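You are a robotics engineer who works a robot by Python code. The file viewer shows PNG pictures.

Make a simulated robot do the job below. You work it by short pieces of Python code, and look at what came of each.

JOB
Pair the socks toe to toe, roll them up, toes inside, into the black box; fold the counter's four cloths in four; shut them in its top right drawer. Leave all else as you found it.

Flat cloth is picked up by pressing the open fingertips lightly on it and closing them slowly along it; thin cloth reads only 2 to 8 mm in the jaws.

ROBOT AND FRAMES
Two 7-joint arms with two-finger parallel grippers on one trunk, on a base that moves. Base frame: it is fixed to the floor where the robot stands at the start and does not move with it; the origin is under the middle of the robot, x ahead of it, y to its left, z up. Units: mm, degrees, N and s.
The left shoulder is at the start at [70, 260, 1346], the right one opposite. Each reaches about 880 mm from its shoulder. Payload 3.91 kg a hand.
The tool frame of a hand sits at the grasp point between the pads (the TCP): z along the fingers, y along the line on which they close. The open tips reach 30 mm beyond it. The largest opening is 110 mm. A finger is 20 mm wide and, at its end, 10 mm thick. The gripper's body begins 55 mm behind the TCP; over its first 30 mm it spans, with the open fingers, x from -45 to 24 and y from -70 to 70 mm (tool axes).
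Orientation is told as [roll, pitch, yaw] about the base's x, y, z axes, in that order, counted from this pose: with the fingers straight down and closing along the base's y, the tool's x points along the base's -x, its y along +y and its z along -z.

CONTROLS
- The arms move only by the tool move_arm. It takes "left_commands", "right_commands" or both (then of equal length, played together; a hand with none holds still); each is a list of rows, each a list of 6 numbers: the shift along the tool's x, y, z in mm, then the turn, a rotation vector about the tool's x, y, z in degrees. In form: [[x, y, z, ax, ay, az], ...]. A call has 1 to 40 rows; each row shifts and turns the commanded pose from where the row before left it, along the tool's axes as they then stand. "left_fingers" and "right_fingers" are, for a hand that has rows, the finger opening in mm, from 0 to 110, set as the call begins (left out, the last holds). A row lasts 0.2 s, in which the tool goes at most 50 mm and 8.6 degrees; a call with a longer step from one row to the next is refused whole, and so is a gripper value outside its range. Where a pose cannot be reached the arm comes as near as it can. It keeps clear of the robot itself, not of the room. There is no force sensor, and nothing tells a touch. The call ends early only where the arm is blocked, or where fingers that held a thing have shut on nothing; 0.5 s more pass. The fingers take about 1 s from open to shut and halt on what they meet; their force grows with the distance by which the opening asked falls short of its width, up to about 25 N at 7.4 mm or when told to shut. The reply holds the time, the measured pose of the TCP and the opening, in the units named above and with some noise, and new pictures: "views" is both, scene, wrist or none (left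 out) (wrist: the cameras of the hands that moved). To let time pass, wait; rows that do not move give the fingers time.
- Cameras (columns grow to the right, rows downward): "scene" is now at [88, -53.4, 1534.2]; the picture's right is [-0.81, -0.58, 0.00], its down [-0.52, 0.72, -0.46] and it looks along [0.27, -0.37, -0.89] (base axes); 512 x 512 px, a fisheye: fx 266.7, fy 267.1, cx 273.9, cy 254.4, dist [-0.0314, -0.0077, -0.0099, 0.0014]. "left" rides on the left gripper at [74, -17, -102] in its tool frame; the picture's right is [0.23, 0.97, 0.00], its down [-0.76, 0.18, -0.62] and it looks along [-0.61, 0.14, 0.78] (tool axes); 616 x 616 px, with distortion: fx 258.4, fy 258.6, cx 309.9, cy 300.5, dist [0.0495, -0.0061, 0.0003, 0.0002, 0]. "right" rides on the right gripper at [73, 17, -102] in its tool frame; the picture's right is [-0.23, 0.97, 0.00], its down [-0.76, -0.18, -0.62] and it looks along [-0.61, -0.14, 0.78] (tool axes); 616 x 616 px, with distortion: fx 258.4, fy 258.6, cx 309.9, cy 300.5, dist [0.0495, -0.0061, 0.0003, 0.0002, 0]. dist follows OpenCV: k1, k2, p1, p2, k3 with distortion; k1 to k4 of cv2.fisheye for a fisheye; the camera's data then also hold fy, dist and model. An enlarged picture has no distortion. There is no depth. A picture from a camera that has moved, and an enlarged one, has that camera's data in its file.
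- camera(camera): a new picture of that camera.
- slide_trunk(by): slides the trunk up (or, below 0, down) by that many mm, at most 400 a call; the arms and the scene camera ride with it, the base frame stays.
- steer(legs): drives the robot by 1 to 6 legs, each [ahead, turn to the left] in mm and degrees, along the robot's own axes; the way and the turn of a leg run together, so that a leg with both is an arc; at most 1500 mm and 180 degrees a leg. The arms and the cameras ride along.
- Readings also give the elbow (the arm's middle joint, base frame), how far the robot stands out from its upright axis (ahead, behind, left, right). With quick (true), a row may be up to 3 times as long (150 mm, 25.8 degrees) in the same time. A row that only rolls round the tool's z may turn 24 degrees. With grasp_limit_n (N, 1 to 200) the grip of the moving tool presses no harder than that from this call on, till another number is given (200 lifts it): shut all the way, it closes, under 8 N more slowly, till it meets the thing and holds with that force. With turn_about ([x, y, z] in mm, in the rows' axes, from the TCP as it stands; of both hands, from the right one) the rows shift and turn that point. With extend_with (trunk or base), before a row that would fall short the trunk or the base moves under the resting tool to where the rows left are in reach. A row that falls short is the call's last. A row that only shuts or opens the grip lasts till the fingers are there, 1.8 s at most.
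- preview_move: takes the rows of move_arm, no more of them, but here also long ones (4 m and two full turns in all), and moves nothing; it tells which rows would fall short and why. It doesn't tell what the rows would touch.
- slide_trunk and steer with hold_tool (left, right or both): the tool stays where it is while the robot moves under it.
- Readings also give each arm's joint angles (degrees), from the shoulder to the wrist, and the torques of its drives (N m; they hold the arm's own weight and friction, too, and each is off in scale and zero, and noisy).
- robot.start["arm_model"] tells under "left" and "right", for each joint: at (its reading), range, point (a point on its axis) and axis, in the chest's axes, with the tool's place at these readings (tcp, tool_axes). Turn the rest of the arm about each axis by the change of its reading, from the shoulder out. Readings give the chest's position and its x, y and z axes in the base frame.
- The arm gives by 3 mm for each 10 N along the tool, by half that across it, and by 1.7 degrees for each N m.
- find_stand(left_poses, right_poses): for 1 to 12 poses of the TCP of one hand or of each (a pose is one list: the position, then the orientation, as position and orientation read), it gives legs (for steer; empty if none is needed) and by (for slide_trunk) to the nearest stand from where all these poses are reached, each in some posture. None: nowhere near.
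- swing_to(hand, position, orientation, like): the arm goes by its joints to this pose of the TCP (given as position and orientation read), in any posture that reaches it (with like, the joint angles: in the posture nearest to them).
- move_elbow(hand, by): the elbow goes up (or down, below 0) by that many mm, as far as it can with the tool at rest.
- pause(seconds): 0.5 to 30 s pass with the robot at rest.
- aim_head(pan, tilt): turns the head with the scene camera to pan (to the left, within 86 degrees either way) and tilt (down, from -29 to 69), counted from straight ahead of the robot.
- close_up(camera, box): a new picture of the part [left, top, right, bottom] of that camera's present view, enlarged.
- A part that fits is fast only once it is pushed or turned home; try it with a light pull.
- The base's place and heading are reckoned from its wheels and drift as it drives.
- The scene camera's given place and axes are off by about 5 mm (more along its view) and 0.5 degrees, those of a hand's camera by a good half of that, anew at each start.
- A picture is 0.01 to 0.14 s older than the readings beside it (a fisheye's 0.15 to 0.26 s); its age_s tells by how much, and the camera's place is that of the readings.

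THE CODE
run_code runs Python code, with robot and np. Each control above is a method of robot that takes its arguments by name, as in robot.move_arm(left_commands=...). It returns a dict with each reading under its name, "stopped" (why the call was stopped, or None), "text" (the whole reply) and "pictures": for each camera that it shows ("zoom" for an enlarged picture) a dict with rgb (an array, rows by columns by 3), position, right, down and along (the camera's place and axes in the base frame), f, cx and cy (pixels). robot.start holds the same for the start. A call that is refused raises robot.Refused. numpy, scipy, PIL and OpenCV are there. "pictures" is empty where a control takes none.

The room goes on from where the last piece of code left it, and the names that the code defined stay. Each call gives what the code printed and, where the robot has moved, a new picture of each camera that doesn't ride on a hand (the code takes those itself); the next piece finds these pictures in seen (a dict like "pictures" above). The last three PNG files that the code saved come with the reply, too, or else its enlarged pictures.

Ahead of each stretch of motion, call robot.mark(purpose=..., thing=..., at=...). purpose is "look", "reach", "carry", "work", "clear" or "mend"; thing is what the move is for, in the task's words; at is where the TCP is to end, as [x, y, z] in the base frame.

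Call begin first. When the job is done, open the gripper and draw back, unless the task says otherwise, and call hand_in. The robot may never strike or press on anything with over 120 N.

Request:
begin()

```text
The code runs in /workdir/runs/start0.
time: 0.0
left_position: [384.5, -44.2, 884.9]
left_orientation: [-0.1, 0.0, 0.0]
left_opening: 110.0
left_joint angles: [23.6, -6.1, -66.6, 90.9, 51.6, -114.9, 16.5]
left_joint torques: [9.8, -11.5, 1.13, 7.02, 0.13, -0.21, -0.01]
left_elbow: [231.0, 191.0, 1009.0]
right_position: [248.1, -297.0, 798.3]
right_orientation: [0.0, 0.0, 0.0]
right_opening: 110.0
right_joint angles: [23.9, 49.6, -71.1, 117.8, -72.7, -50.4, 142.7]
right_joint torques: [8.16, 8.02, 3.56, 4.49, 0.01, -0.07, -0.07]
right_elbow: [188.0, -529.0, 1106.0]
trunk travel left (down, up): [-856.0, 84.0]
robot x, y, heading: [2.1, -1.2, 0.1]
stands out: [430.0, 280.0, 320.0, 600.0]
chest position: [0.1, -0.3, 1346.4]
chest axes: [[1.0, 0.0, -0.0001], [0.0, 1.0, 0.0002], [0.0001, -0.0002, 1.0]]
head pan, tilt: [-54.6, 62.7]
at 0 s; pictures: scene
```

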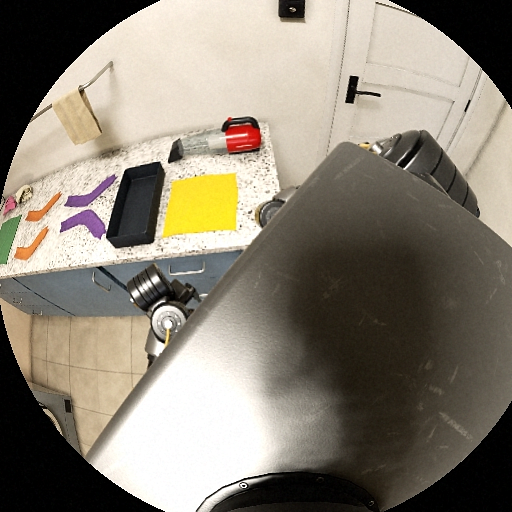

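```python
print(robot.start.keys())
for k,v in robot.start.items():
    if k not in ('pictures',): print(k, v)
print({k:(v if k!='rgb' else v.shape) for k,v in robot.start['pictures']['scene'].items()})
robot.mark(purpose="look", thing="counter", at=[384,-44,885])
r=robot.aim_head(pan=0,tilt=35)
print(r['text'])
```

```text
dict_keys(['stopped', 'text', 'time', 'left_position', 'left_orientation', 'left_opening', 'left_joint angles', 'left_joint torques', 'left_elbow', 'right_position', 'right_orientation', 'right_opening', 'right_joint angles', 'right_joint torques', 'right_elbow', 'trunk travel left (down, up)', 'robot x, y, heading', 'stands out', 'chest position', 'chest axes', 'head pan, tilt', 'pictures', 'arm_model'])
stopped None
text time: 0.0
left_position: [384.5, -44.2, 884.9]
left_orientation: [-0.1, 0.0, 0.0]
left_opening: 110.0
left_joint angles: [23.6, -6.1, -66.6, 90.9, 51.6, -114.9, 16.5]
left_joint torques: [9.8, -11.5, 1.13, 7.02, 0.13, -0.21, -0.01]
left_elbow: [231.0, 191.0, 1009.0]
right_position: [248.1, -297.0, 798.3]
right_orientation: [0.0, 0.0, 0.0]
right_opening: 110.0
right_joint angles: [23.9, 49.6, -71.1, 117.8, -72.7, -50.4, 142.7]
right_joint torques: [8.16, 8.02, 3.56, 4.49, 0.01, -0.07, -0.07]
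right_elbow: [188.0, -529.0, 1106.0]
trunk travel left (down, up): [-856.0, 84.0]
robot x, y, heading: [2.1, -1.2, 0.1]
stands out: [430.0, 280.0, 320.0, 600.0]
chest position: [0.1, -0.3, 1346.4]
chest axes: [[1.0, 0.0, -0.0001], [0.0, 1.0, 0.0002], [0.0001, -0.0002, 1.0]]
head pan, tilt: [-54.6, 62.7]
time 0.0
left_position [384.5, -44.2, 884.9]
left_orientation [-0.1, 0.0, 0.0]
left_opening 110.0
left_joint angles [23.6, -6.1, -66.6, 90.9, 51.6, -114.9, 16.5]
left_joint torques [9.8, -11.5, 1.13, 7.02, 0.13, -0.21, -0.01]
left_elbow [231.0, 191.0, 1009.0]
right_position [248.1, -297.0, 798.3]
right_orientation [0.0, 0.0, 0.0]
right_opening 110.0
right_joint angles [23.9, 49.6, -71.1, 117.8, -72.7, -50.4, 142.7]
right_joint torques [8.16, 8.02, 3.56, 4.49, 0.01, -0.07, -0.07]
right_elbow [188.0, -529.0, 1106.0]
trunk travel left (down, up) [-856.0, 84.0]
robot x, y, heading [2.1, -1.2, 0.1]
stands out [430.0, 280.0, 320.0, 600.0]
chest position [0.1, -0.3, 1346.4]
chest axes [[1.0, 0.0, -0.0001], [0.0, 1.0, 0.0002], [0.0001, -0.0002, 1.0]]
head pan, tilt [-54.6, 62.7]
arm_model {'left': {'at': [23.61, -6.13, -66.64, 90.91, 51.56, -114.88, 16.51], 'range': [[-66.0, 170.0], [-23.0, 147.0], [-147.0, 147.0], [2.0, 144.0], [-84.0, 84.0], [-115.0, 115.0], [-172.0, 172.0]], 'point': [[69.9, 188.1, 0.0], [69.9, 260.4, 0.0], [115.1, 248.3, -103.4], [230.6, 191.6, -337.0], [316.9, -23.5, -304.0], [384.3, -43.5, -271.3], [384.3, -43.6, -326.3]], 'axis': [[0.0, -1.0, 0.0002], [0.9163, 0.0001, 0.4006], [-0.3983, 0.1069, 0.911], [-0.8581, -0.3944, -0.3288], [-0.4034, 0.1215, 0.9069], [-0.2846, -0.9586, 0.0018], [0.0, 0.0019, 1.0]], 'slides': [False, False, False, False, False, False, False], 'tcp': [384.3, -43.8, -461.3], 'tool_axes': [[-1.0, 0.0005, 0.0], [0.0005, 1.0, -0.0019], [0.0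, -0.0019, -1.0]]}, 'right': {'at': [23.93, 49.58, -71.13, 117.79, -72.75, -50.35, 142.69], 'range': [[-66.0, 170.0], [-23.0, 147.0], [-147.0, 147.0], [2.0, 144.0], [-84.0, 84.0], [-115.0, 115.0], [-172.0, 172.0]], 'point': [[69.9, -187.5, 0.1], [69.9, -259.9, 0.1], [99.7, -346.3, -67.1], [187.6, -529.0, -240.4], [295.6, -332.7, -308.4], [248.1, -296.5, -357.9], [248.1, -296.6, -412.9]], 'axis': [[0.0, -1.0, 0.0002], [-0.914, -0.0001, -0.4057], [0.2631, -0.7615, -0.5924], [0.7649, -0.2096, 0.6091], [0.5069, -0.3876, -0.77], [0.6065, 0.7951, -0.001], [-0.0006, -0.0008, -1.0]], 'slides': [False, False, False, False, False, False, False], 'tcp': [248.0, -296.7, -547.9], 'tool_axes': [[-1.0, 0.0004, 0.0006], [0.0004, 1.0, -0.0008], [-0.0006, -0.0008, -1.0]]}}
{'position': array([  88. ,  -53.4, 1534.2]), 'right': array([-0.8146, -0.58  ,  0.    ]), 'down': array([-0.5152,  0.7237, -0.4592]), 'along': array([ 0.2663, -0.374 , -0.8884]), 'f': 266.7, 'cx': 273.9, 'cy': 254.4, 'fy': 267.1, 'dist': array([-0.0314, -0.0077, -0.0099,  0.0014]), 'model': 'fisheye', 'age_s': 0.224, 'rgb': (512, 512, 3)}
time: 1.6
left_position: [384.5, -44.2, 884.9]
left_orientation: [-0.1, 0.0, 0.0]
left_opening: 110.0
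left_joint angles: [23.6, -6.1, -66.6, 90.9, 51.6, -114.9, 16.5]
left_joint torques: [9.17, -11.76, 1.04, 7.38, 0.13, -0.13, -0.04]
left_elbow: [231.0, 191.0, 1009.0]
right_position: [248.2, -297.0, 798.2]
right_orientation: [0.0, 0.0, 0.0]
right_opening: 110.0
right_joint angles: [23.9, 49.6, -71.1, 117.8, -72.7, -50.4, 142.7]
right_joint torques: [8.16, 8.14, 3.51, 4.56, 0.0, -0.06, -0.05]
right_elbow: [188.0, -529.0, 1106.0]
trunk travel left (down, up): [-856.0, 84.0]
robot x, y, heading: [2.1, -1.2, 0.1]
stands out: [430.0, 280.0, 320.0, 600.0]
chest position: [0.2, -0.3, 1346.4]
chest axes: [[1.0, 0.0, -0.0001], [0.0, 1.0, 0.0002], [0.0001, -0.0002, 1.0]]
head pan, tilt: [-0.1, 35.1]
at 2 s; pictures: scene
```

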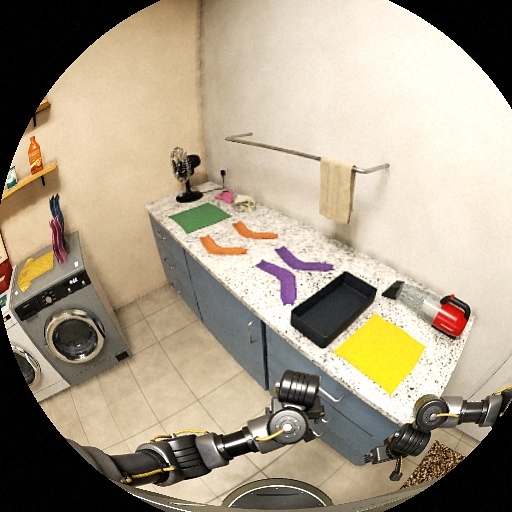

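```python
from PIL import Image
import cv2, os
def save(p,name):
    Image.fromarray(p['rgb'] if isinstance(p,dict) else p).save(name)
S0=seen['scene']
print({k:(v if k!='rgb' else v.shape) for k,v in S0.items()})
z1=robot.close_up(camera='scene',box=[140,140,290,290])['pictures']['zoom']
z2=robot.close_up(camera='scene',box=[190,190,370,370])['pictures']['zoom']
z3=robot.close_up(camera='scene',box=[270,250,490,470])['pictures']['zoom']
print({k:(v if k!='rgb' else v.shape) for k,v in z1.items()})
```

```text
{'position': array([ 1.4110e+02, -4.0000e-01,  1.5725e+03]), 'right': array([-1.4e-03, -1.0e+00, -2.0e-04]), 'down': array([-0.5745,  0.001 , -0.8185]), 'along': array([ 0.8185, -0.001 , -0.5745]), 'f': 266.7, 'cx': 273.9, 'cy': 254.4, 'fy': 267.1, 'dist': array([-0.0314, -0.0077, -0.0099,  0.0014]), 'model': 'fisheye', 'age_s': 0.227, 'rgb': (512, 512, 3)}
{'position': array([ 1.4110e+02, -4.0000e-01,  1.5725e+03]), 'right': array([-1.4e-03, -1.0e+00, -2.0e-04]), 'down': array([-0.5745,  0.001 , -0.8185]), 'along': array([ 0.8185, -0.001 , -0.5745]), 'f': 765.4, 'cx': 462.2, 'cy': 396.1, 'age_s': 0.227, 'rgb': (512, 512, 3)}
at 2 s; pictures: 004_zoom.png, 005_zoom.png, 006_zoom.png
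```

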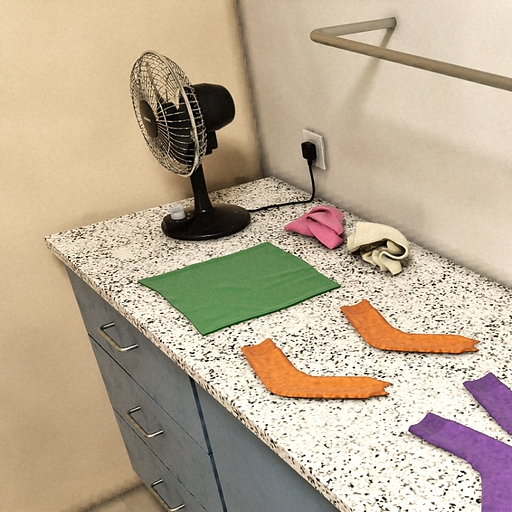

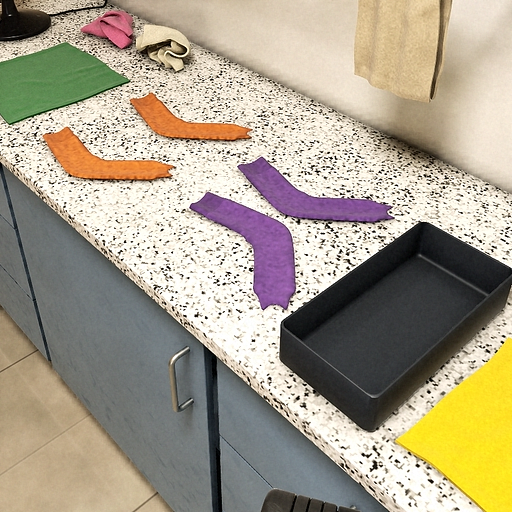

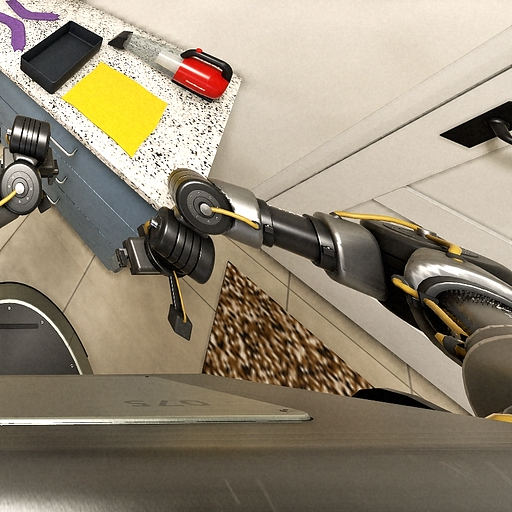

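```python
from scipy.spatial.transform import Rotation as Rot
def ray(p,u,v):
    f=p['f']; fy=p.get('fy',f)
    x=(u-p['cx'])/f; y=(v-p['cy'])/fy
    if p.get('model')=='fisheye':
        k=p['dist']; td=np.hypot(x,y); t=td
        for _ in range(20):
            t=t-(t*(1+k[0]*t**2+k[1]*t**4+k[2]*t**6+k[3]*t**8)-td)/(1+3*k[0]*t**2+5*k[1]*t**4+7*k[2]*t**6+9*k[3]*t**8)
        s=np.sin(t)/max(td,1e-9); d=np.array([x*s,y*s,np.cos(t)])
    elif 'dist' in p:
        K=np.array([[f,0,p['cx']],[0,fy,p['cy']],[0,0,1]])
        q=cv2.undistortPointsIter(np.array([[[u,v]]],float),K,np.array(p['dist'],float),None,None,(3,50,1e-9))[0,0]
        d=np.array([q[0],q[1],1.])
    else: d=np.array([x,y,1.])
    w=d[0]*np.array(p['right'])+d[1]*np.array(p['down'])+d[2]*np.array(p['along'])
    return np.array(p['position'],float),w/np.linalg.norm(w)
def onz(p,u,v,z):
    o,d=ray(p,u,v); return o+d*(z-o[2])/d[2]
def proj(p,X):
    X=np.asarray(X,float); sh=X.shape[:-1]; X=X.reshape(-1,3)-np.array(p['position'])
    c=np.stack([X@np.array(p['right']),X@np.array(p['down']),X@np.array(p['along'])],1)
    f=p['f']; fy=p.get('fy',f)
    if p.get('model')=='fisheye':
        k=p['dist']; r=np.hypot(c[:,0],c[:,1]); t=np.arctan2(r,c[:,2])
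        td=t*(1+k[0]*t**2+k[1]*t**4+k[2]*t**6+k[3]*t**8); s=td/np.maximum(r,1e-9)
        x=c[:,0]*s;y=c[:,1]*s
    else:
        zz=np.where(c[:,2]>1e-3,c[:,2],np.nan)
        x=c[:,0]/zz;y=c[:,1]/zz
        if 'dist' in p:
            k1,k2,p1,p2,k3=p['dist']; r2=x*x+y*y; g=1+k1*r2+k2*r2**2+k3*r2**3
            bad=r2>5
            x,y=x*g+2*p1*x*y+p2*(r2+2*x*x), y*g+p1*(r2+2*y*y)+2*p2*x*y
            x=np.where(bad,np.nan,x)
    return np.stack([x*f+p['cx'],y*fy+p['cy']],1).reshape(sh+(2,))
def tri(*obs):
    A=np.zeros((3,3));b=np.zeros(3);rs=[]
    for p,u,v in obs:
        o,d=ray(p,u,v);M=np.eye(3)-np.outer(d,d);A+=M;b+=M@o;rs.append((o,M))
    X=np.linalg.solve(A,b); return X,[round(float(np.linalg.norm(M@(X-o))),1) for o,M in rs]
np.set_printoptions(precision=1,suppress=True,linewidth=160)
L0=robot.camera(camera='left')['pictures']['left']; R0=robot.camera(camera='right')['pictures']['right']
save(L0,'l.png');save(R0,'r.png')
save(cv2.resize(S0['rgb'],None,fx=2,fy=2,interpolation=cv2.INTER_CUBIC),'s.png')
```

```text
at 2 s; pictures: l.png, r.png, s.png
```

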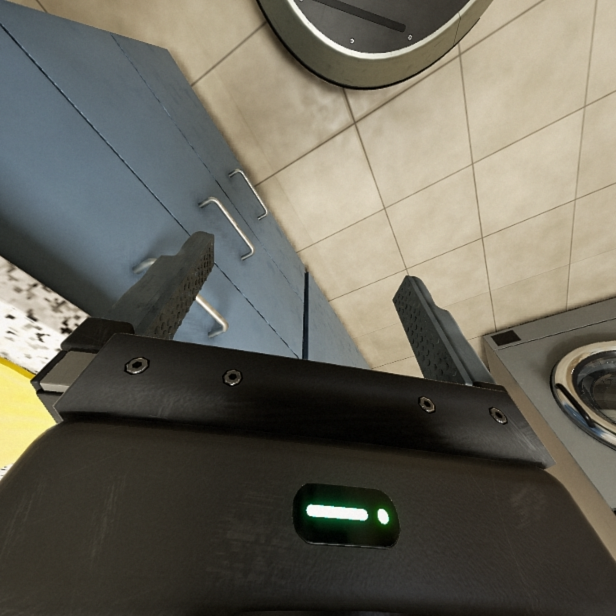

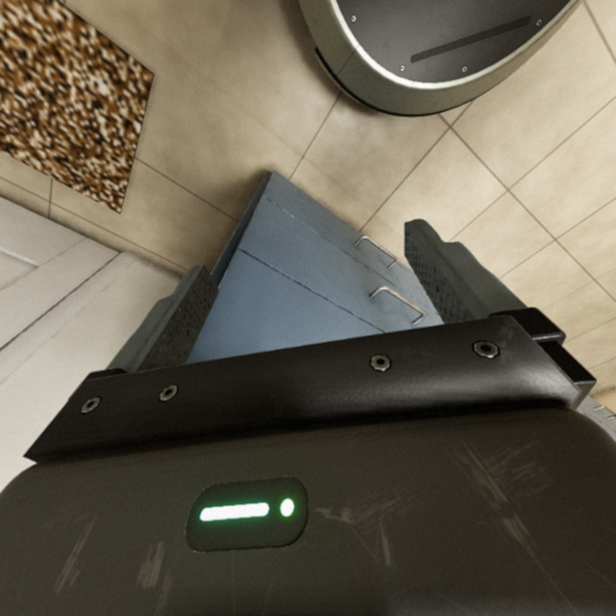

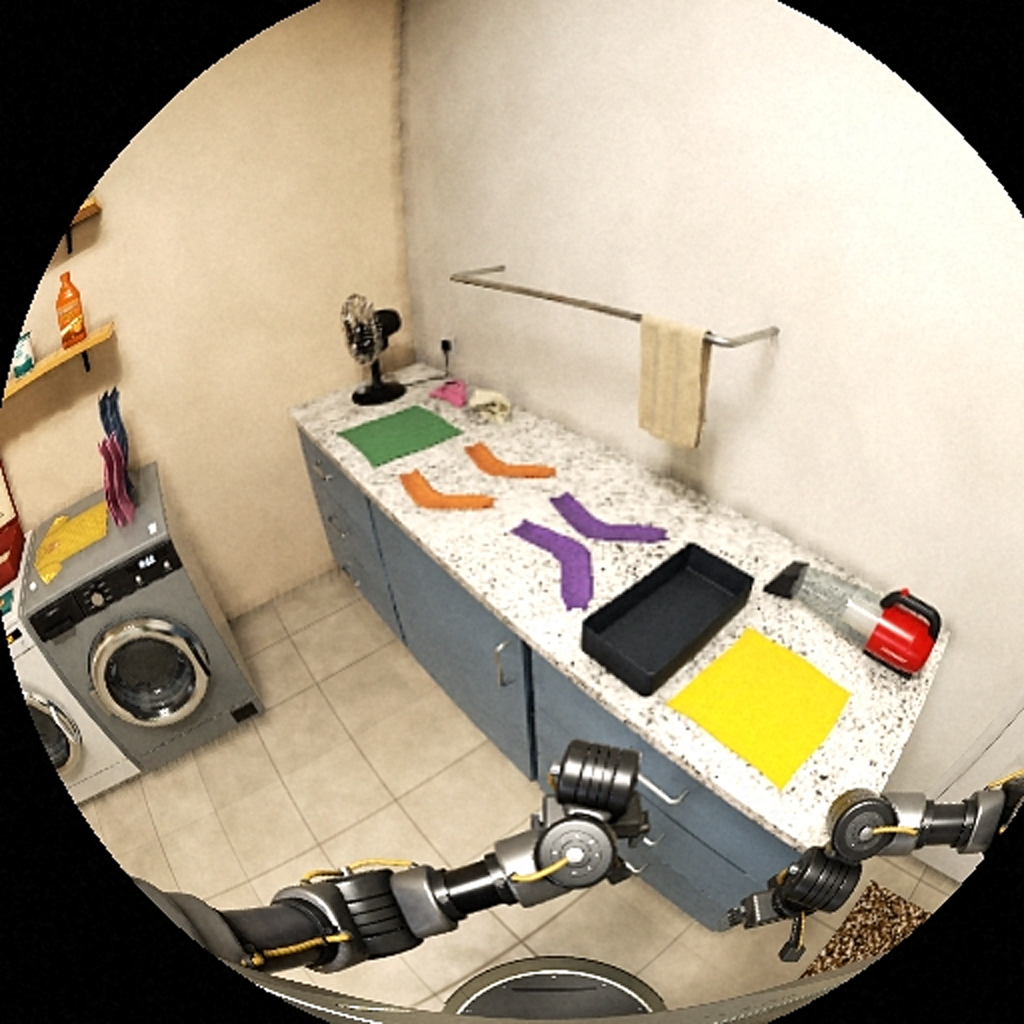

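```python
print(tri((L0,168,49),(R0,271,171),(S0,360,465.5)))
for u,v in [(720,931),(533,782),(403,643),(339,567)]: print('floor',onz(S0,u/2,v/2,0))
# handles
print('h mid', tri((L0,200,205),(R0,372,297)), tri((L0,243,258),(R0,413,322)))
print('h low', tri((L0,229,175),(R0,355,245)), tri((L0,259,218),(R0,390,267)))
Sst=robot.start['pictures']['scene']
print('corner',tri((S0,475.5,314),(Sst,268,122)))
print('yellow',tri((S0,425.5,347),(Sst,236,173)),tri((S0,390.5,394),(Sst,237,229)),tri((S0,334,351.5),(Sst,163,236)),tri((S0,376,314),(Sst,173,181)))
for z in (800,850,900):
    print(z,[onz(S0,u/2,v/2,z)[:2] for u,v in [(289,413),(530,645),(818,850),(951,628),(420,362)]])
```

```text
(array([ 320.2, -442.5,   60.6]), [13.7, 9.9, 23.1])
floor [ 320.  -483.8    0. ]
floor [886.4  45.5   0. ]
floor [1466.7  566.6    0. ]
floor [1908.5  977.3    0. ]
h mid (array([ 525.1, -230.6,  474.9]), [1.1, 1.1]) (array([ 629.9, -144.2,  462.6]), [1.5, 1.5])
h low (array([ 528.2, -233.6,  231.2]), [1.2, 1.2]) (array([ 622.2, -142.6,  235.8]), [2.9, 2.9])
corner (array([ 696.5, -864.7,  860.1]), [8.5, 8.5])
yellow (array([ 561.7, -500.2,  899.7]), [3.5, 3.5]) (array([ 432.6, -344.9,  860.3]), [2.3, 2.3]) (array([ 589.8, -182.2,  894.1]), [2.6, 2.6]) (array([ 710.7, -345.2,  920.7]), [4.7, 4.7])
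800 [array([1895.9, 1011.5]), array([796.1,  32.4]), array([ 330.2, -415.4]), array([ 751.6, -951.7]), array([2393. ,  572.9])]
850 [array([1782.3,  946. ]), array([753.7,  30.3]), array([ 318. , -388.6]), array([ 712.1, -890.2]), array([2247.3,  535.8])]
900 [array([1668.7,  880.5]), array([711.3,  28.1]), array([ 305.8, -361.7]), array([ 672.6, -828.6]), array([2101.5,  498.7])]
at 2 s; pictures: none, as the robot has not moved
```

```python
TH=np.radians(42.6); ZC=850.
def axes():
    return np.array([np.cos(TH),np.sin(TH),0]), np.array([np.sin(TH),-np.cos(TH),0])
U,N=axes()
def W(n,u,z): return N*n+U*u+np.array([0,0,z])
def C(X): X=np.asarray(X,float); return np.array([X@N,X@U,X[2]])
def ortho(p,n0,n1,u0,u1,z=None,s=1.0,grid=50,raw=False):
    z=ZC if z is None else z
    us=np.arange(u1,u0,-1/s); ns=np.arange(n1,n0,-1/s)
    uu,nn=np.meshgrid(us,ns)
    X=nn[...,None]*N+uu[...,None]*U+np.array([0,0,z])
    q=np.nan_to_num(proj(p,X),nan=-10).astype(np.float32)
    im=cv2.remap(p['rgb'],q[...,0],q[...,1],cv2.INTER_CUBIC)
    if raw: return im
    return drawgrid(im,n0,n1,u0,u1,s,grid)
def drawgrid(im,n0,n1,u0,u1,s,grid):
    im=im.copy()
    if grid:
        ov=im.copy()
        for u in np.arange(np.ceil(u0/grid)*grid,u1,grid):
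            x=int(round((u1-u)*s)); cv2.line(ov,(x,0),(x,im.shape[0]),(0,120,255),1)
        for n in np.arange(np.ceil(n0/grid)*grid,n1,grid):
            y=int(round((n1-n)*s)); cv2.line(ov,(0,y),(im.shape[1],y),(0,120,255),1)
        im=cv2.addWeighted(ov,.45,im,.55,0)
        for u in np.arange(np.ceil(u0/grid)*grid,u1,grid):
            x=int(round((u1-u)*s)); cv2.rectangle(im,(x-16,0),(x+18,14),(255,255,255),-1); cv2.putText(im,str(int(u)),(x-15,11),0,.4,(200,0,0),1,cv2.LINE_AA)
        for n in np.arange(np.ceil(n0/grid)*grid,n1,grid):
            y=int(round((n1-n)*s)); cv2.rectangle(im,(0,y-7),(34,y+7),(255,255,255),-1); cv2.putText(im,str(int(n)),(1,y+4),0,.4,(200,0,0),1,cv2.LINE_AA)
    return im
save(ortho(S0,400,1250,-150,2100,s=0.7,grid=100),'o.png')
print('base rim',tri((L0,400,33),(R0,530,20)),tri((L0,352,41),(R0,465,69)),tri((L0,410,37),(R0,538,22)))
print('top handle',tri((L0,215,333),(S0,319.5,388)))
```

```text
base rim (array([186. ,  93.7, 244. ]), [6.8, 6.8]) (array([219.3,   4.2, 237.1]), [2.8, 2.8]) (array([188.5, 116.5, 231.6]), [2.8, 2.8])
top handle (array([ 510.7, -126.8,  807.3]), [15.6, 15.6])
at 2 s; pictures: o.png
```

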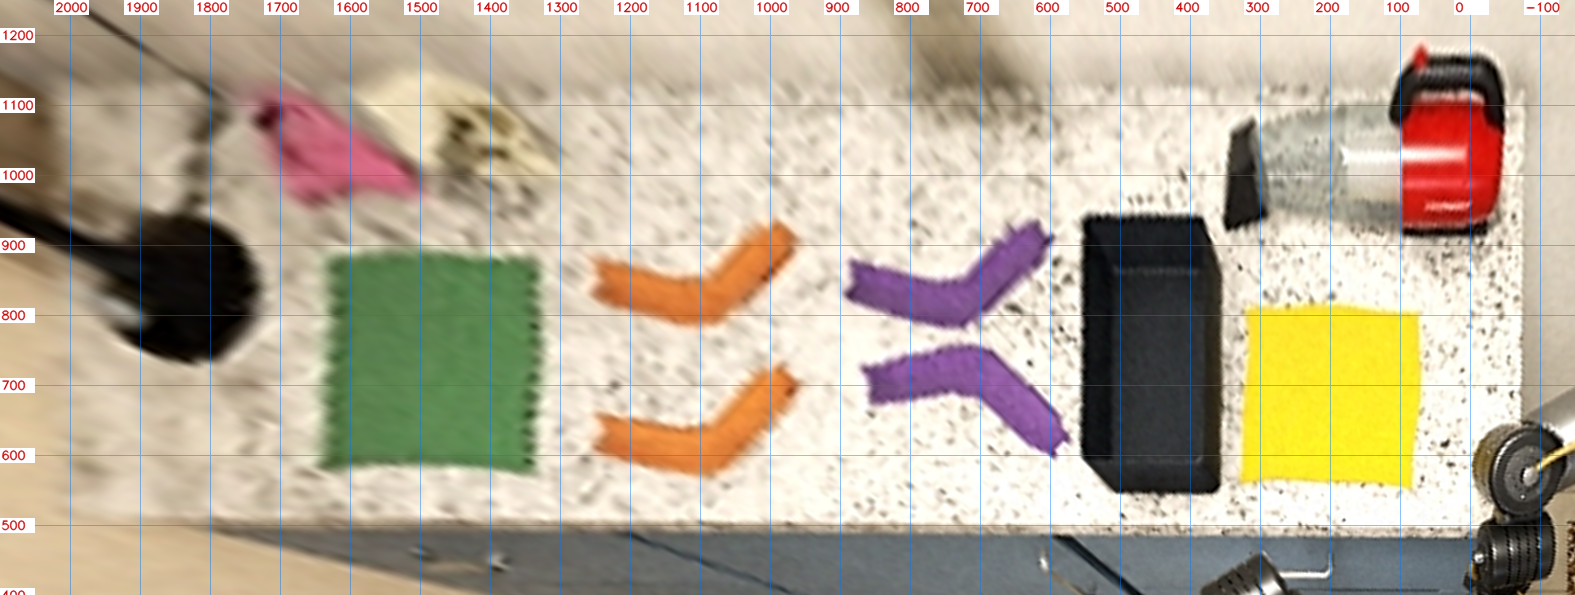

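```python
def crop(p,box,s=4,name='c.png',step=None):
    x0,y0,x1,y1=box; im=cv2.resize(p['rgb'][y0:y1,x0:x1],None,fx=s,fy=s,interpolation=cv2.INTER_CUBIC)
    step=step or (10 if s>=5 else 20 if s>=2.5 else 50)
    for x in range(-(-x0//step)*step,x1,step):
        X=int((x-x0+.5)*s); cv2.line(im,(X,0),(X,8),(255,0,0),1); cv2.putText(im,str(x),(X-12,20),0,.4,(255,0,0),1,cv2.LINE_AA)
    for y in range(-(-y0//step)*step,y1,step):
        Y=int((y-y0+.5)*s); cv2.line(im,(0,Y),(8,Y),(255,0,0),1); cv2.putText(im,str(y),(10,Y+4),0,.4,(255,0,0),1,cv2.LINE_AA)
    save(im,name)
crop(L0,(0,160,280,500),3,'c1.png')
crop(S0,(250,300,430,480),5,'c2.png')
```

```text
at 2 s; pictures: c1.png, c2.png
```

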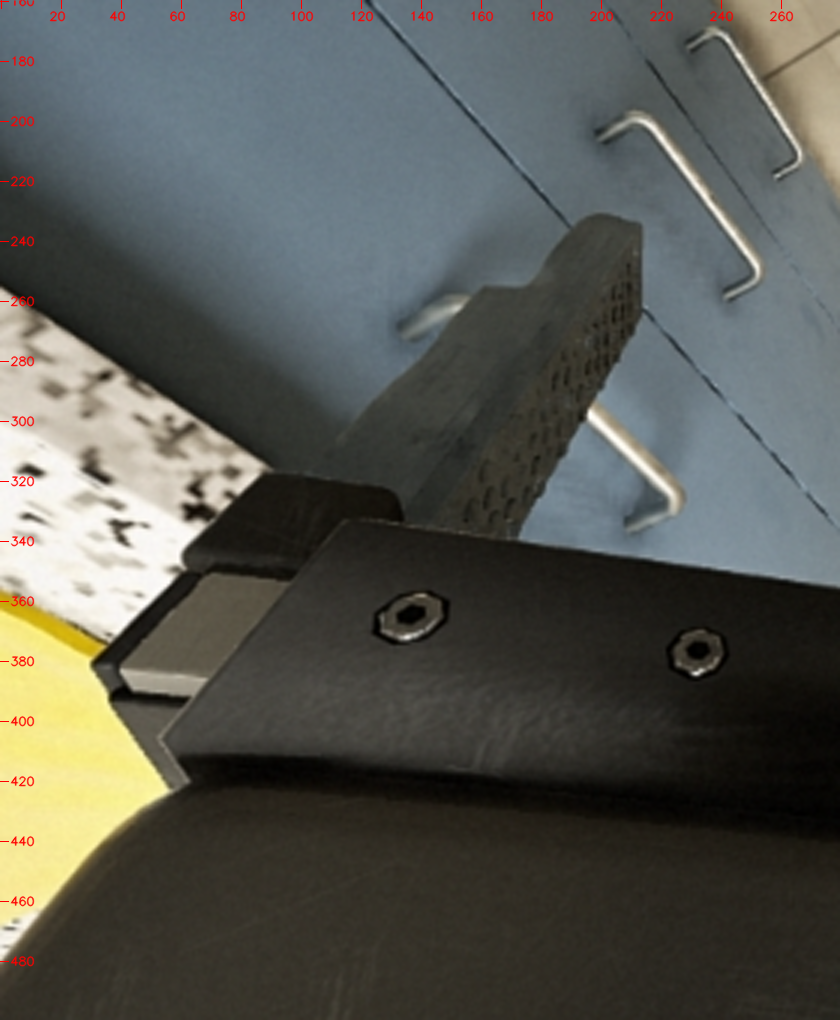

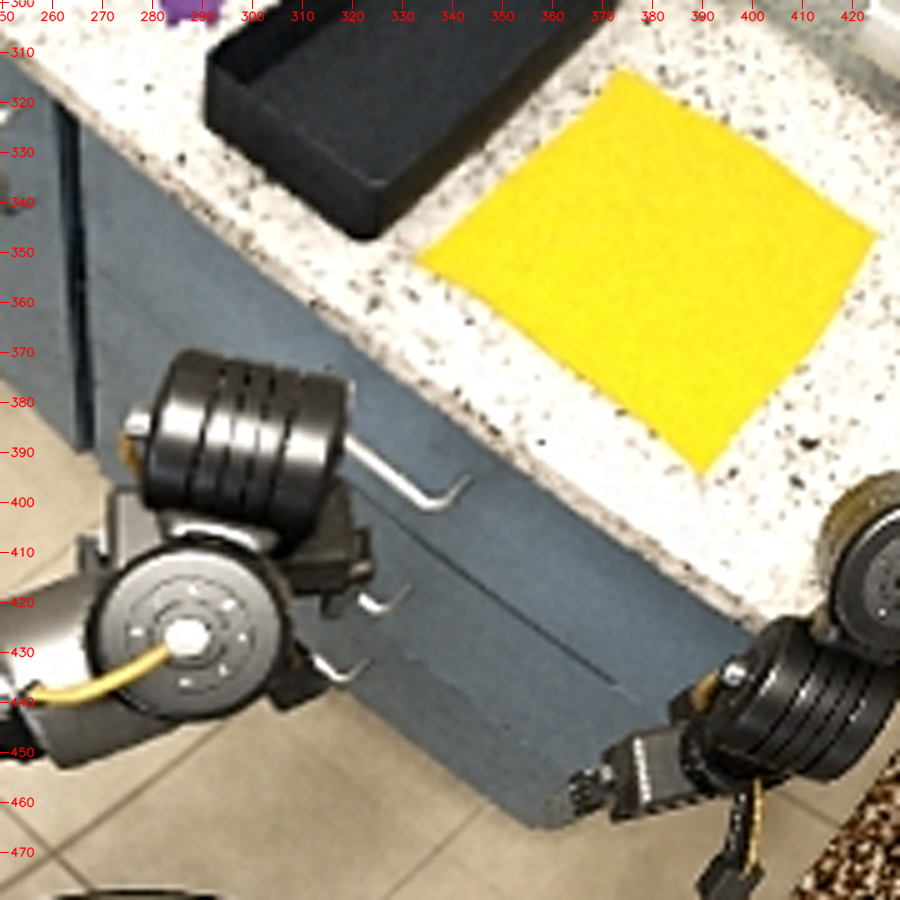

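```python
def line2(pa,pb):
    # intersect in (n,z) the sight lines of an edge that runs along u
    A=[];b=[]
    for p,u,v in (pa,pb):
        o,d=ray(p,u,v); o=C(o); d=C(d); A.append([d[2],-d[0]]); b.append(d[2]*o[0]-d[0]*o[2])
    return np.linalg.solve(A,b)
print('top edge',line2((L0,0,291),(S0,340,380.5)),line2((L0,55,332),(S0,340,380.5)))
print('low edge',line2((L0,0,255),(S0,340,384.5)))
print('yellow edge',line2((L0,0,360),(S0,360,371)))
for a in [((L0,134,271),(S0,343.5,395)),((L0,199,205),(S0,331,417),(R0,372,297)),((L0,229,175),(S0,323,431.5),(R0,355,245))]:
    X,e=tri(*a); print(C(X),e)
def onn(p,u,v,n):
    o,d=ray(p,u,v); return C(o+d*(n-o@N)/(d@N))
for uv in [(134,271),(209,335),(199,205),(241,258),(122,160),(275,332),(202,162)]: print(uv,onn(L0,*uv,520))
```

```text
top edge [500.9 834.2] [496.2 842.8]
low edge [502.2 810.5]
yellow edge [567.4 841.8]
[529.9 224.5 710.8] [6.6, 6.6]
[522.  223.4 484.8] [5.5, 6.0, 2.5]
[525.4 223.3 246.7] [6.7, 7.4, 1.9]
(134, 271) [520.  229.5 721.1]
(209, 335) [520.  354.3 721.4]
(199, 205) [520.  228.4 490.1]
(241, 258) [520.  352.8 496.3]
(122, 160) [520.  126.5 579.2]
(275, 332) [520.  499.4 591.2]
(202, 162) [520.  176.2 353.7]
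at 2 s; pictures: none, as the robot has not moved
```

```python
ZC=840.
AM=robot.start['arm_model']
R00=np.diag([-1.,1,-1])
def rpy2R(o): return Rot.from_euler('xyz',o,degrees=True).as_matrix()@R00
def R2rpy(R): return Rot.from_matrix(R@R00).as_euler('xyz',degrees=True)
def rv(a,deg):
    a=np.asarray(a,float); a=a/np.linalg.norm(a); t=np.radians(deg)
    K=np.array([[0,-a[2],a[1]],[a[2],0,-a[0]],[-a[1],a[0],0]]); return np.eye(3)+np.sin(t)*K+(1-np.cos(t))*K@K
def fk(h,q,full=False):
    m=AM[h]; R=np.eye(3); t=np.zeros(3); pts=[];axs=[]
    for i in range(7):
        p=np.array(m['point'][i]);a=np.array(m['axis'][i]);a=a/np.linalg.norm(a)
        pts.append(R@p+t);axs.append(R@a)
        Ri=rv(a,q[i]-m['at'][i]); t=R@(p-Ri@p)+t; R=R@Ri
    P=R@np.array(m['tcp'])+t; T=R@np.array(m['tool_axes']).T
    return (P,T,np.array(pts),np.array(axs)) if full else (P,T)
for h in ('left','right'):
    P,T,pts,axs=fk(h,[0]*7,True); print(h,P,'\n',T.round(2),'\n',np.c_[pts,axs])
def ik(h,P,T,q0,it=80,w0=0.02):
    rg=np.array(AM[h]['range']); q=np.array(q0,float); mid=rg.mean(1); half=(rg[:,1]-rg[:,0])/2
    for k in range(it):
        p,t,pts,axs=fk(h,q,True)
        e=np.r_[P-p,200*Rot.from_matrix(T@t.T).as_rotvec()]
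        J=np.r_[np.cross(axs,p-pts).T,200*axs.T]*np.pi/180
        Jp=J.T@np.linalg.inv(J@J.T+0.05*np.eye(6))
        x=(q-mid)/half
        g=-x**5*half*w0*5 if k<it-12 else np.zeros(7)
        dq=Jp@e+(np.eye(7)-Jp@J)@g
        dq*=min(1,15/max(np.abs(dq).max(),1e-9))
        q=np.clip(q+dq,rg[:,0],rg[:,1])
    p,t=fk(h,q)
    return q,np.linalg.norm(P-p),np.degrees(np.linalg.norm(Rot.from_matrix(T@t.T).as_rotvec())),np.minimum(q-rg[:,0],rg[:,1]-q).min()
print('washer floor corners',C(onz(S0,131,356,0)),C(onz(S0,70,387,0)),'wall floor',C(onz(S0,116,311,0)),C(onz(S0,168,283,0)))
```

```text
left [  70.1  260.3 -878. ] 
 [[-1.  0.  0.]
 [ 0.  1. -0.]
 [-0. -0. -1.]] 
 [[  69.9  188.1    0.     0.    -1.     0. ]
 [  69.9  260.4   -0.     1.     0.     0. ]
 [  69.9  260.4 -113.5   -0.     0.     1. ]
 [ 101.   260.3 -378.4    0.    -1.     0. ]
 [  70.   260.3 -610.4    1.     0.     0. ]
 [  70.1  260.3 -688.     0.    -1.     0. ]
 [  70.1  260.2 -743.    -0.     0.     1. ]]
right [  69.9 -260.2 -877.9] 
 [[-1.  0.  0.]
 [ 0.  1. -0.]
 [-0. -0. -1.]] 
 [[  69.9 -187.5    0.1    0.    -1.     0. ]
 [  69.9 -259.9    0.1   -1.    -0.    -0. ]
 [  69.9 -260.  -113.3    0.    -0.    -1. ]
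 [ 100.9 -260.  -378.2   -0.    -1.     0. ]
 [  70.  -260.1 -610.3   -1.     0.    -0. ]
 [  70.  -260.2 -687.9   -0.    -1.     0. ]
 [  69.9 -260.2 -742.9    0.    -0.    -1. ]]
washer floor corners [ -63.7 1505.1   -0. ] [-698.8 1515.4    0. ] wall floor [ -17.3 2061.2    0. ] [ 563.6 2083.1    0. ]
at 2 s; pictures: none, as the robot has not moved
```

```python
for z in (240,150,60):
    print(z,'top rim',[onz(R0,u,v,z)[:2] for u,v in [(420,116),(345,90),(315,50),(500,85),(570,15)]],[onz(L0,u,v,z)[:2] for u,v in [(350,88),(280,45),(430,70),(480,15)]])
print(onz(S0,276,478,240))
ST={}
def upd(r):
    for k,v in r.items():
        if k not in('pictures','text'): ST[k]=v
    return r
upd(r)
def pose(h): return np.array(ST[h+'_position'],float), rpy2R(ST[h+'_orientation'])
def heading(): return ST['robot x, y, heading'][2]
def brief():
    print('t',ST['time'],'stop',ST['stopped'],'base',C(ST['robot x, y, heading'][:2]+[0])[:2],round(heading()-(np.degrees(TH)-90),1),'chest z',ST['chest position'][2],'out',ST['stands out'])
    for h in('left','right'):
        P,T=pose(h); print(h,'nuz',C(P),'rpy',R2c(T),'open',ST[h+'_opening'],'q',np.array(ST[h+'_joint angles']),'elb',C(ST[h+'_elbow']))
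def RC(): return np.c_[N,U,[0,0,1]]
def c2R(o): return RC()@rpy2R(o)
def R2c(T): return R2rpy(RC().T@T)
brief()
def rows_from(P,T,poses):
    out=[]
    for P1,T1 in poses:
        out.append(list(T.T@(P1-P))+list(Rot.from_matrix(T.T@T1).as_rotvec(degrees=True))); P,T=P1,T1
    return [[round(float(x),3) for x in r] for r in out]
def slerp(T0,T1,a): return T0@Rot.from_rotvec(a*Rot.from_matrix(T0.T@T1).as_rotvec()).as_matrix()
def ang(T0,T1): return np.degrees(np.linalg.norm(Rot.from_matrix(T0.T@T1).as_rotvec()))
lr=rows_from(*pose('left'),[(np.array([380,270,1080.]),rpy2R([0,-15,0]))])
rr=rows_from(*pose('right'),[(np.array([380,-270,1080.]),rpy2R([0,-15,0]))])
pv=robot.preview_move(left_commands=lr,right_commands=rr); print(pv['text']); print(pv.keys())
```

```text
240 top rim [array([268.1, -72. ]), array([ 191.8, -215. ]), array([ 125.9, -260.3]), array([256.9,  71.6]), array([190.7, 161.1])] [array([289.6,  21.9]), array([ 260.3, -137.4]), array([226.8, 177.1]), array([139.1, 229.1])]
150 top rim [array([280.8, -43.7]), array([ 194.2, -206.1]), array([ 119.2, -257.6]), array([268.1, 119.6]), array([192.9, 221.3])] [array([287.1,  32. ]), array([ 254.3, -146.6]), array([216.7, 205.8]), array([118.5, 264.1])]
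60 top rim [array([293.6, -15.3]), array([ 196.5, -197.2]), array([ 112.6, -254.9]), array([279.3, 167.6]), array([195.1, 281.5])] [array([284.6,  42. ]), array([ 248.3, -155.7]), array([206.7, 234.6]), array([ 97.9, 299.1])]
[267.3  -9.8 240. ]
t 1.6 stop None base [2.3 0.7] 47.5 chest z 1346.4 out [430.0, 280.0, 320.0, 600.0]
left nuz [292.8 253.1 884.9] rpy [-0.1  0.  47.4] open 110.0 q [  23.6   -6.1  -66.6   90.9   51.6 -114.9   16.5] elb [  15.8  299.3 1009. ]
right nuz [386.6 -18.3 798.2] rpy [ 0.   0.  47.4] open 110.0 q [ 23.9  49.6 -71.1 117.8 -72.7 -50.4 142.7] elb [ 516.6 -219.7 1106. ]
left hand would fall short: row 1 (row 1: joint 6 at its end (1 is at the shoulder); short by 331.0 mm and 13.0 degrees; the last pose is in reach with the trunk moved by 50.0 mm; with extend_with the robot looks for a place from which the rows are in reach)
right hand would fall short: row 1 (row 1: joint 5, 7 at its end (1 is at the shoulder); short by 205.0 mm and 10.0 degrees; the last pose is in reach with the trunk moved by 50.0 mm; with extend_with the robot looks for a place from which the rows are in reach)
dict_keys(['stopped', 'text', 'left hand would fall short', 'right hand would fall short', 'pictures'])
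at 2 s; pictures: scene
```

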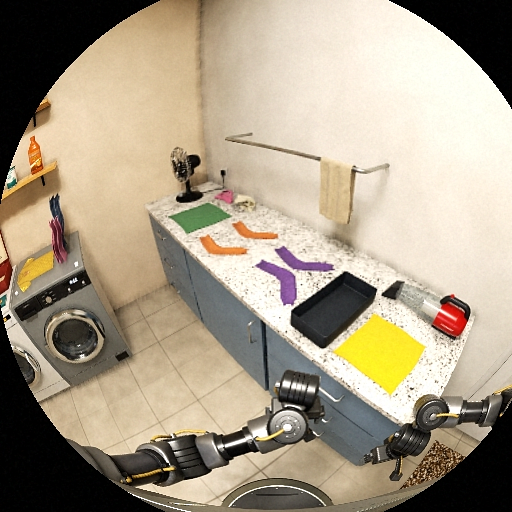

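```python
def bfk(h,Q):
    m=AM[h]; B=len(Q); R=np.tile(np.eye(3),(B,1,1)); t=np.zeros((B,3)); pts=[];axs=[]
    for i in range(7):
        p=np.array(m['point'][i]);a=np.array(m['axis'][i]);a=a/np.linalg.norm(a)
        pts.append(R@p+t);axs.append(R@a)
        K=np.array([[0,-a[2],a[1]],[a[2],0,-a[0]],[-a[1],a[0],0]]); th=np.radians(Q[:,i]-m['at'][i])[:,None,None]
        Ri=np.eye(3)+np.sin(th)*K+(1-np.cos(th))*(K@K)
        t=np.einsum('bij,bj->bi',R,p-Ri@p)+t; R=R@Ri
    return R@np.array(m['tcp'])+t, R@np.array(m['tool_axes']).T, np.stack(pts,1),np.stack(axs,1)
def bik(h,P,T,Q0,it=70,w=0.25):
    rg=np.array(AM[h]['range']); Q=np.array(Q0,float); mid=rg.mean(1); half=(rg[:,1]-rg[:,0])/2
    for k in range(it):
        p,t,pts,axs=bfk(h,Q)
        e=np.c_[P-p,200*Rot.from_matrix(T@t.transpose(0,2,1)).as_rotvec()]
        J=np.concatenate([np.cross(axs,p[:,None]-pts),200*axs],2).transpose(0,2,1)*np.pi/180
        Jp=J.transpose(0,2,1)@np.linalg.inv(J@J.transpose(0,2,1)+0.05*np.eye(6))
        x=(Q-mid)/half; g=-x**5*half*w*(k<it-12)
        dq=(Jp@e[...,None])[...,0]+((np.eye(7)-Jp@J)@g[...,None])[...,0]
        dq*=np.minimum(1,15/np.maximum(np.abs(dq).max(1),1e-9))[:,None]
        Q=np.clip(Q+dq,rg[:,0],rg[:,1])
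    p,t,pts,_=bfk(h,Q); err=np.linalg.norm(P-p,axis=1)+200*np.linalg.norm(Rot.from_matrix(T@t.transpose(0,2,1)).as_rotvec(),axis=1)
    mg=np.minimum(Q-rg[:,0],rg[:,1]-Q).min(1)
    return Q,np.where(err<2,mg,-1),pts
SEEDS=np.array([[20,20,0,80,0,-90,0],[30,60,-50,80,-40,-60,60],[60,60,-70,60,-40,-60,100],[20,30,-20,80,-20,-70,-80.]])
def best(h,Ps,Ts,seeds=SEEDS):
    n=len(Ps);k=len(seeds)
    Q,mg,pts=bik(h,np.repeat(Ps,k,0),np.repeat(Ts,k,0),np.tile(seeds,(n,1)))
    mg=mg.reshape(n,k);i=mg.argmax(1); a=np.arange(n)
    return Q.reshape(n,k,7)[a,i],mg[a,i],pts.reshape(n,k,7,3)[a,i]
xs=np.arange(350,801,50); ys=np.arange(100,-551,-100)
for cz in (1430,1346,1250):
  for o in ([0,0,0],[0,0,90],[0,0,-90],[0,-25,0]):
    Ps=np.array([[x,y,870-cz] for x in xs for y in ys],float)
    Q,mg,_=best('right',Ps,np.tile(rpy2R(o),(len(Ps),1,1)))
    print('chest',cz,o,'cols y',ys); 
    for x,row in zip(xs,mg.reshape(len(xs),-1)):
        if row.max()>0: print('  ',x,row.astype(int))
```

```text
chest 1430 [0, 0, 0] cols y [ 100    0 -100 -200 -300 -400 -500]
   350 [ 8 18 17 17 17 20 26]
   400 [ 6 15 18 17 17 19 24]
   450 [ 4 13 19 18 18 19 22]
   500 [ 1 13 18 21 21 22 27]
   550 [-1 11 22 22 25 28 36]
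   600 [-1 -1 18 28 29 36 14]
   650 [-1 -1 -1 10 15 -1 -1]
chest 1430 [0, 0, 90] cols y [ 100    0 -100 -200 -300 -400 -500]
   350 [ 9 18 17 17 20 25 30]
   400 [ 7 15 18 17 19 23 27]
   450 [ 4 12 18 18 19 22 25]
   500 [ 1 15 17 21 21 24 25]
   550 [-1 11 21 26 30 27 32]
   600 [-1 -1 18 28 33 28 11]
   650 [-1 -1 -1  9 13 -1 -1]
chest 1430 [0, 0, -90] cols y [ 100    0 -100 -200 -300 -400 -500]
   350 [ 7 17 16 18 25 26 18]
   400 [ 5 15 17 20 26 26 19]
   450 [ 0 17 19 23 28 25 23]
   500 [-1 14 22 25 30 24 30]
   550 [-1  3 24 28 30 27 34]
   600 [-1 -1 10 26 24 33 14]
   650 [-1 -1 -1 10 15 -1 -1]
chest 1430 [0, -25, 0] cols y [ 100    0 -100 -200 -300 -400 -500]
   350 [19 31 35 32 31 37 45]
   400 [17 32 38 37 37 42 51]
   450 [15 29 40 45 45 49 54]
   500 [12 26 38 47 46 47 49]
   550 [ 7 23 35 44 46 45 46]
   600 [-1 19 31 41 47 44 45]
   650 [-1  9 26 37 46 42 31]
   700 [-1 -1  8 27 30 19 -1]
chest 1346 [0, 0, 0] cols y [ 100    0 -100 -200 -300 -400 -500]
   350 [ 7  3  1  1 10 15 20]
   400 [ 6  5  2  5  9 14 18]
   450 [ 3  7  4  6  9 13 16]
   500 [ 0 10  7  6  9 13 15]
   550 [-1  8 12  9  9 12 15]
   600 [-1  9 17 15 15 17 25]
   650 [-1 -1 16 25 24 29 13]
chest 1346 [0, 0, 90] cols y [ 100    0 -100 -200 -300 -400 -500]
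   350 [ 7  9 10 11 13 17 22]
   400 [ 6 10 11 12 14 17 20]
   450 [ 5 11 12 13 14 16 18]
   500 [ 2 11 12 13 15 16 17]
   550 [-1  9 12 13 14 15 16]
   600 [-1  9 15 15 15 21 25]
   650 [-1 -1 16 26 25 23 10]
chest 1346 [0, 0, -90] cols y [ 100    0 -100 -200 -300 -400 -500]
   350 [ 5  1 11 12 14 19 17]
   400 [ 6  3 12 13 15 20 17]
   450 [ 4 13 14 15 17 22 16]
   500 [ 0 14 15 17 19 24 16]
   550 [-1 14 17 19 22 25 16]
   600 [-1  2 20 22 25 22 28]
   650 [-1 -1  9 19 23 27 13]
chest 1346 [0, -25, 0] cols y [ 100    0 -100 -200 -300 -400 -500]
   350 [16 16 20 17 17 21 31]
   400 [18 19 23 23 21 28 37]
   450 [16 23 25 29 20 34 44]
   500 [13 25 28 29 20 30 38]
   550 [11 22 30 32 23 29 35]
   600 [ 7 21 30 33 28 30 37]
   650 [-1 18 29 37 31 34 40]
   700 [-1 10 25 35 38 37 34]
   750 [-1 -1  8 26 30 20 -1]
chest 1250 [0, 0, 0] cols y [ 100    0 -100 -200 -300 -400 -500]
   350 [-1 -1 -1 -1  0  8 10]
   400 [-1 -1 -1 -1  7  8  9]
   450 [-1 -1 -1  2  7  8  9]
   500 [0 0 3 5 7 8 9]
   550 [-1  1  2  5  7  8  9]
   600 [-1  5  2  5  6  8  8]
   650 [-1  6 10  6  6  9 19]
   700 [-1 -1 14 17 20 23 -1]
chest 1250 [0, 0, 90] cols y [ 100    0 -100 -200 -300 -400 -500]
   350 [ 4 11 11 10  9  8 10]
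   400 [ 6 12 12 11 10  9 10]
   450 [ 6 12 12 11 10 10 10]
   500 [ 4 11 12 12 11 11 10]
   550 [-1 10 11 11 11 11 10]
   600 [-1  7 10 11 11 10  9]
   650 [-1  6 10  8  9  9 18]
   700 [-1 -1 14 17 17 17 -1]
chest 1250 [0, 0, -90] cols y [ 100    0 -100 -200 -300 -400 -500]
   350 [-1 -1 -1 10  9  9 11]
   400 [-1 -1 -1 11 10 10 12]
   450 [-1 -1 -1 12 11 12 14]
   500 [ 1 -1 13 13 13 14 17]
   550 [-1  0 14 14 14 16 15]
   600 [-1 10 14 15 17 20 14]
   650 [-1  1 17 18 20 18 19]
   700 [-1 -1  8 17 19 22 -1]
chest 1250 [0, -25, 0] cols y [ 100    0 -100 -200 -300 -400 -500]
   350 [ 0 -1  2  2  1  7 18]
   400 [ 5  3  5  9  9 14 25]
   450 [ 9  7  8 10 11 22 32]
   500 [12 11 11 12 12 20 28]
   550 [ 9 16 15 15 15 20 26]
   600 [ 7 16 19 19 19 20 25]
   650 [ 5 15 20 22 23 24 28]
   700 [-1 15 24 26 26 31 38]
   750 [-1  6 22 31 31 36 29]
   800 [-1 -1 -1 21 25 -1 -1]
at 2 s; pictures: none, as the robot has not moved
```

```python
def chest(): return np.array(ST['chest position'],float), np.array(ST['chest axes'],float).T
def qbest(h,P,T,seeds=SEEDS):
    c,A=chest(); Q,mg,pts=best(h,np.array([A.T@(P-c)]),np.array([A.T@T]),seeds); return Q[0],mg[0]
def RB(x,y,z):
    bx,by,hd=ST['robot x, y, heading']; return rv([0,0,1],hd)@np.array([x,y,z],float)+np.array([bx,by,0])
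def b2R(o): return rv([0,0,1],heading())@rpy2R(o)
def swing(h,P,T,like=None):
    if like is None: like,mg=qbest(h,P,T); print('like',like,mg)
    return upd(robot.swing_to(hand=h,position=[float(x) for x in P],orientation=[float(x) for x in R2rpy(T)],like=[float(x) for x in like]))
robot.mark(purpose="reach", thing="socks", at=[float(x) for x in W(560,1200,1030)])
upd(robot.slide_trunk(by=80))
upd(robot.steer(legs=[[0,31]])); brief()
for h,s in (('left',1),('right',-1)):
    print(qbest(h,RB(380,s*330,1030),b2R([0,-30,0])))
```

```text
t 5.5 stop None base [ 0.3 -0.6] 76.9 chest z 1426.1 out [430.0, 280.0, 320.0, 600.0]
left nuz [130.5 364.4 964.7] rpy [-0.1  0.  76.8] open 110.0 q [  23.6   -6.1  -66.5   91.    51.3 -114.9   16.7] elb [-133.7  268.3 1089. ]
right nuz [345.5 174.4 878.5] rpy [ 0.   0.1 76.8] open 110.0 q [ 24.   49.5 -71.1 117.8 -72.9 -50.3 142.9] elb [ 557.9   61.6 1186. ]
(array([-11.1,  12.5,  -7.3, 136.1,  50.2, -95.8, -36.2]), np.float64(7.862027015570618))
(array([-10.8,  12. ,  -6.8, 135.9,  50.3, -96. , -37.2]), np.float64(8.131477637452775))
at 5 s; pictures: scene
```

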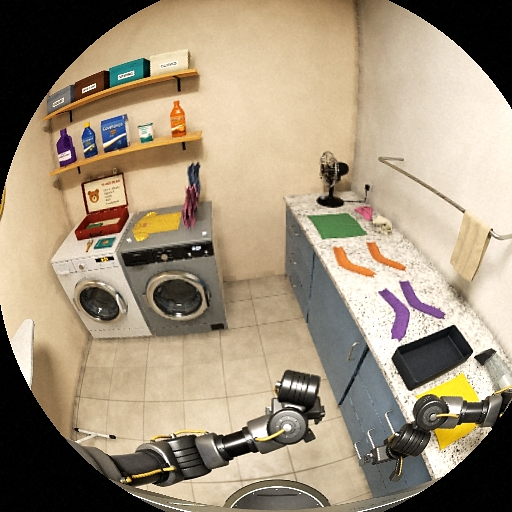

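```python
S1=seen['scene']
for h,s in (('left',1),('right',-1)):
    swing(h,RB(460,s*330,1020),b2R([0,-30,0]))
brief()
bx,by,hd=ST['robot x, y, heading']; d=W(190,920,0)[:2]-[bx,by]; print(np.linalg.norm(d),np.degrees(np.arctan2(d[1],d[0]))-hd)
```

```text
like [ 43.6  57.1 -66.5 121.9 -63.  -52.6 132.5] 20.955806453472086
like [ 43.5  57.  -66.2 121.7 -62.9 -52.4 131.9] 21.078915624920626
t 9.8 stop None base [ 0.2 -0.6] 76.9 chest z 1426.0 out [480.0, 280.0, 640.0, 640.0]
left nuz [-216.5  522.3 1020.2] rpy [  0.  -30.2  76.7] open 110.0 q [ 41.9  57.  -64.2 121.9 -63.4 -52.8 131.4] elb [-493.3  355.8 1264. ]
right nuz [ 425.9  372.9 1020.5] rpy [ -0.2 -30.   77. ] open 110.0 q [ 42.4  56.4 -64.2 121.6 -64.6 -52.8 132.2] elb [ 599.4  102.3 1263. ]
939.9805212807871 1.453198063912243
at 10 s; pictures: scene
```

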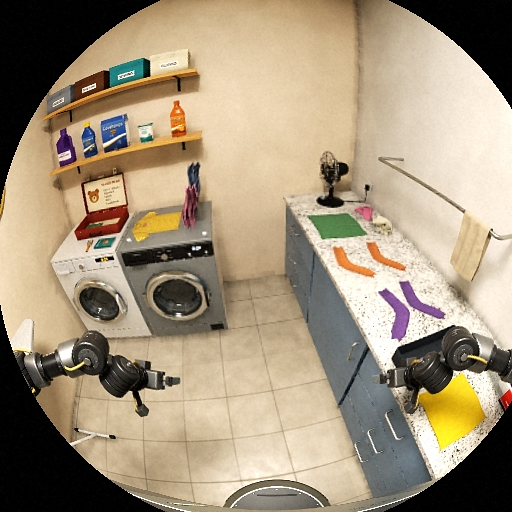

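```python
S2=seen['scene']
m=onn(S0,388,165,1125); print('mount',m, 'corner',C(onz(S0,361,171,m[2])),'far corner',C(onz(S0,225.5,138.5,m[2])))
print('tri far corner',C(tri((S0,225.5,138.5),(S2,379,158.5))[0]))
nr=C(onz(S0,361,171,m[2]))[0]
print('towel bottom',onn(S0,350,224,nr),onn(S0,320,214,nr))
print('board foot',C(onz(S2,115,437,0)),C(onz(S2,75,429,0)), 'board',C(onz(S2,30,325,850)))
print('washer',C(onz(S2,227,329,0)),C(onz(S2,152,335,0)),'cab',C(onz(S2,286,275,0)),C(onz(S2,308,322,0)),C(onz(S2,341,405,0)))
```

```text
mount [1125.   527.1 1313.1] corner [ 920.2  543.3 1313.1] far corner [ 918.7 1400.8 1313.1]
tri far corner [ 790.1 1186.  1364.6]
towel bottom [ 920.2  558.3 1090.7] [ 920.2  709.8 1076.1]
board foot [-932.6  626.5    0. ] [-1318.4   635.4     0. ] board [-1111.4   914.6   850. ]
washer [ -25.3 1512.3    0. ] [-662.1 1541.6   -0. ] cab [ 608.9 2062.7   -0. ] [ 624.2 1438.8    0. ] [607.2 670.2   0. ]
at 10 s; pictures: none, as the robot has not moved
```

```python
z=robot.close_up(camera='scene',box=[120,140,260,280])['pictures']['zoom']
print(C(onz(S2,190,230,850)),C(onz(S0,62,262,850)),C(onz(S2,213,247,850)),C(onz(S2,211,202,850)))
```

```text
[-158.  1632.5  850. ] [-194.1 1663.9  850. ] [ -17.8 1397.8  850. ] [ -11.8 2038.3  850. ]
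at 10 s; pictures: 017_zoom.png
```

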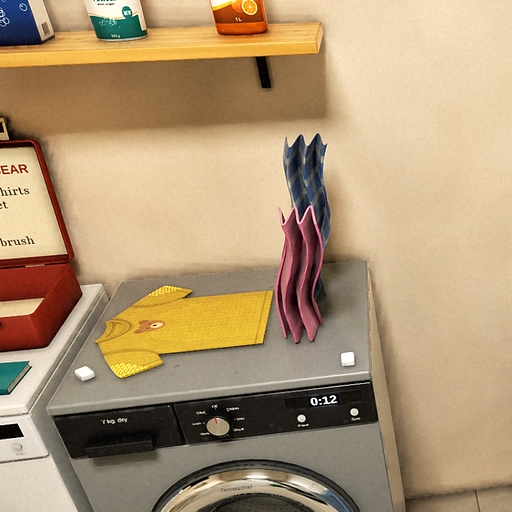

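```python
from scipy.optimize import least_squares
def simlegs(p,legs):
    n,u,h=p
    for L,a in legs:
        t=np.radians(a); ch=L*(np.sinc(t/2/np.pi)); n+=ch*np.cos(np.radians(h)+t/2); u+=ch*np.sin(np.radians(h)+t/2); h+=a
    return np.array([n,u,h])
def base_c(): b=C(ST['robot x, y, heading'][:2]+[0]); return np.array([b[0],b[1],heading()-(np.degrees(TH)-90)])
tg=np.array([185,920,15])
s=least_squares(lambda x: simlegs(base_c(),[[x[0],x[1]],[280,x[2]]])-tg,[700,20,-80]).x
legs=[[float(s[0]),float(s[1])],[280,float(s[2])]]; print(legs)
upd(robot.steer(legs=legs))
upd(robot.aim_head(pan=-10,tilt=55)); brief()
```

```text
[[712.7853878131602, 19.683885199428463], [280, -81.58388519942847]]
t 18.7 stop None base [188.6 932.6] 18.6 chest z 1426.0 out [480.0, 280.0, 640.0, 640.0]
left nuz [ 520.5 1391.3 1019.7] rpy [  0.1 -30.1  18.6] open 110.0 q [ 42.   56.9 -64.2 121.8 -63.7 -52.8 131.7] elb [ 233.4 1539.2 1264. ]
right nuz [ 732.6  766.5 1019.9] rpy [ -0.2 -30.   18.8] open 110.0 q [ 42.1  56.5 -64.1 121.7 -64.3 -52.8 131.9] elb [ 593.6  475.6 1263. ]
at 19 s; pictures: scene
```

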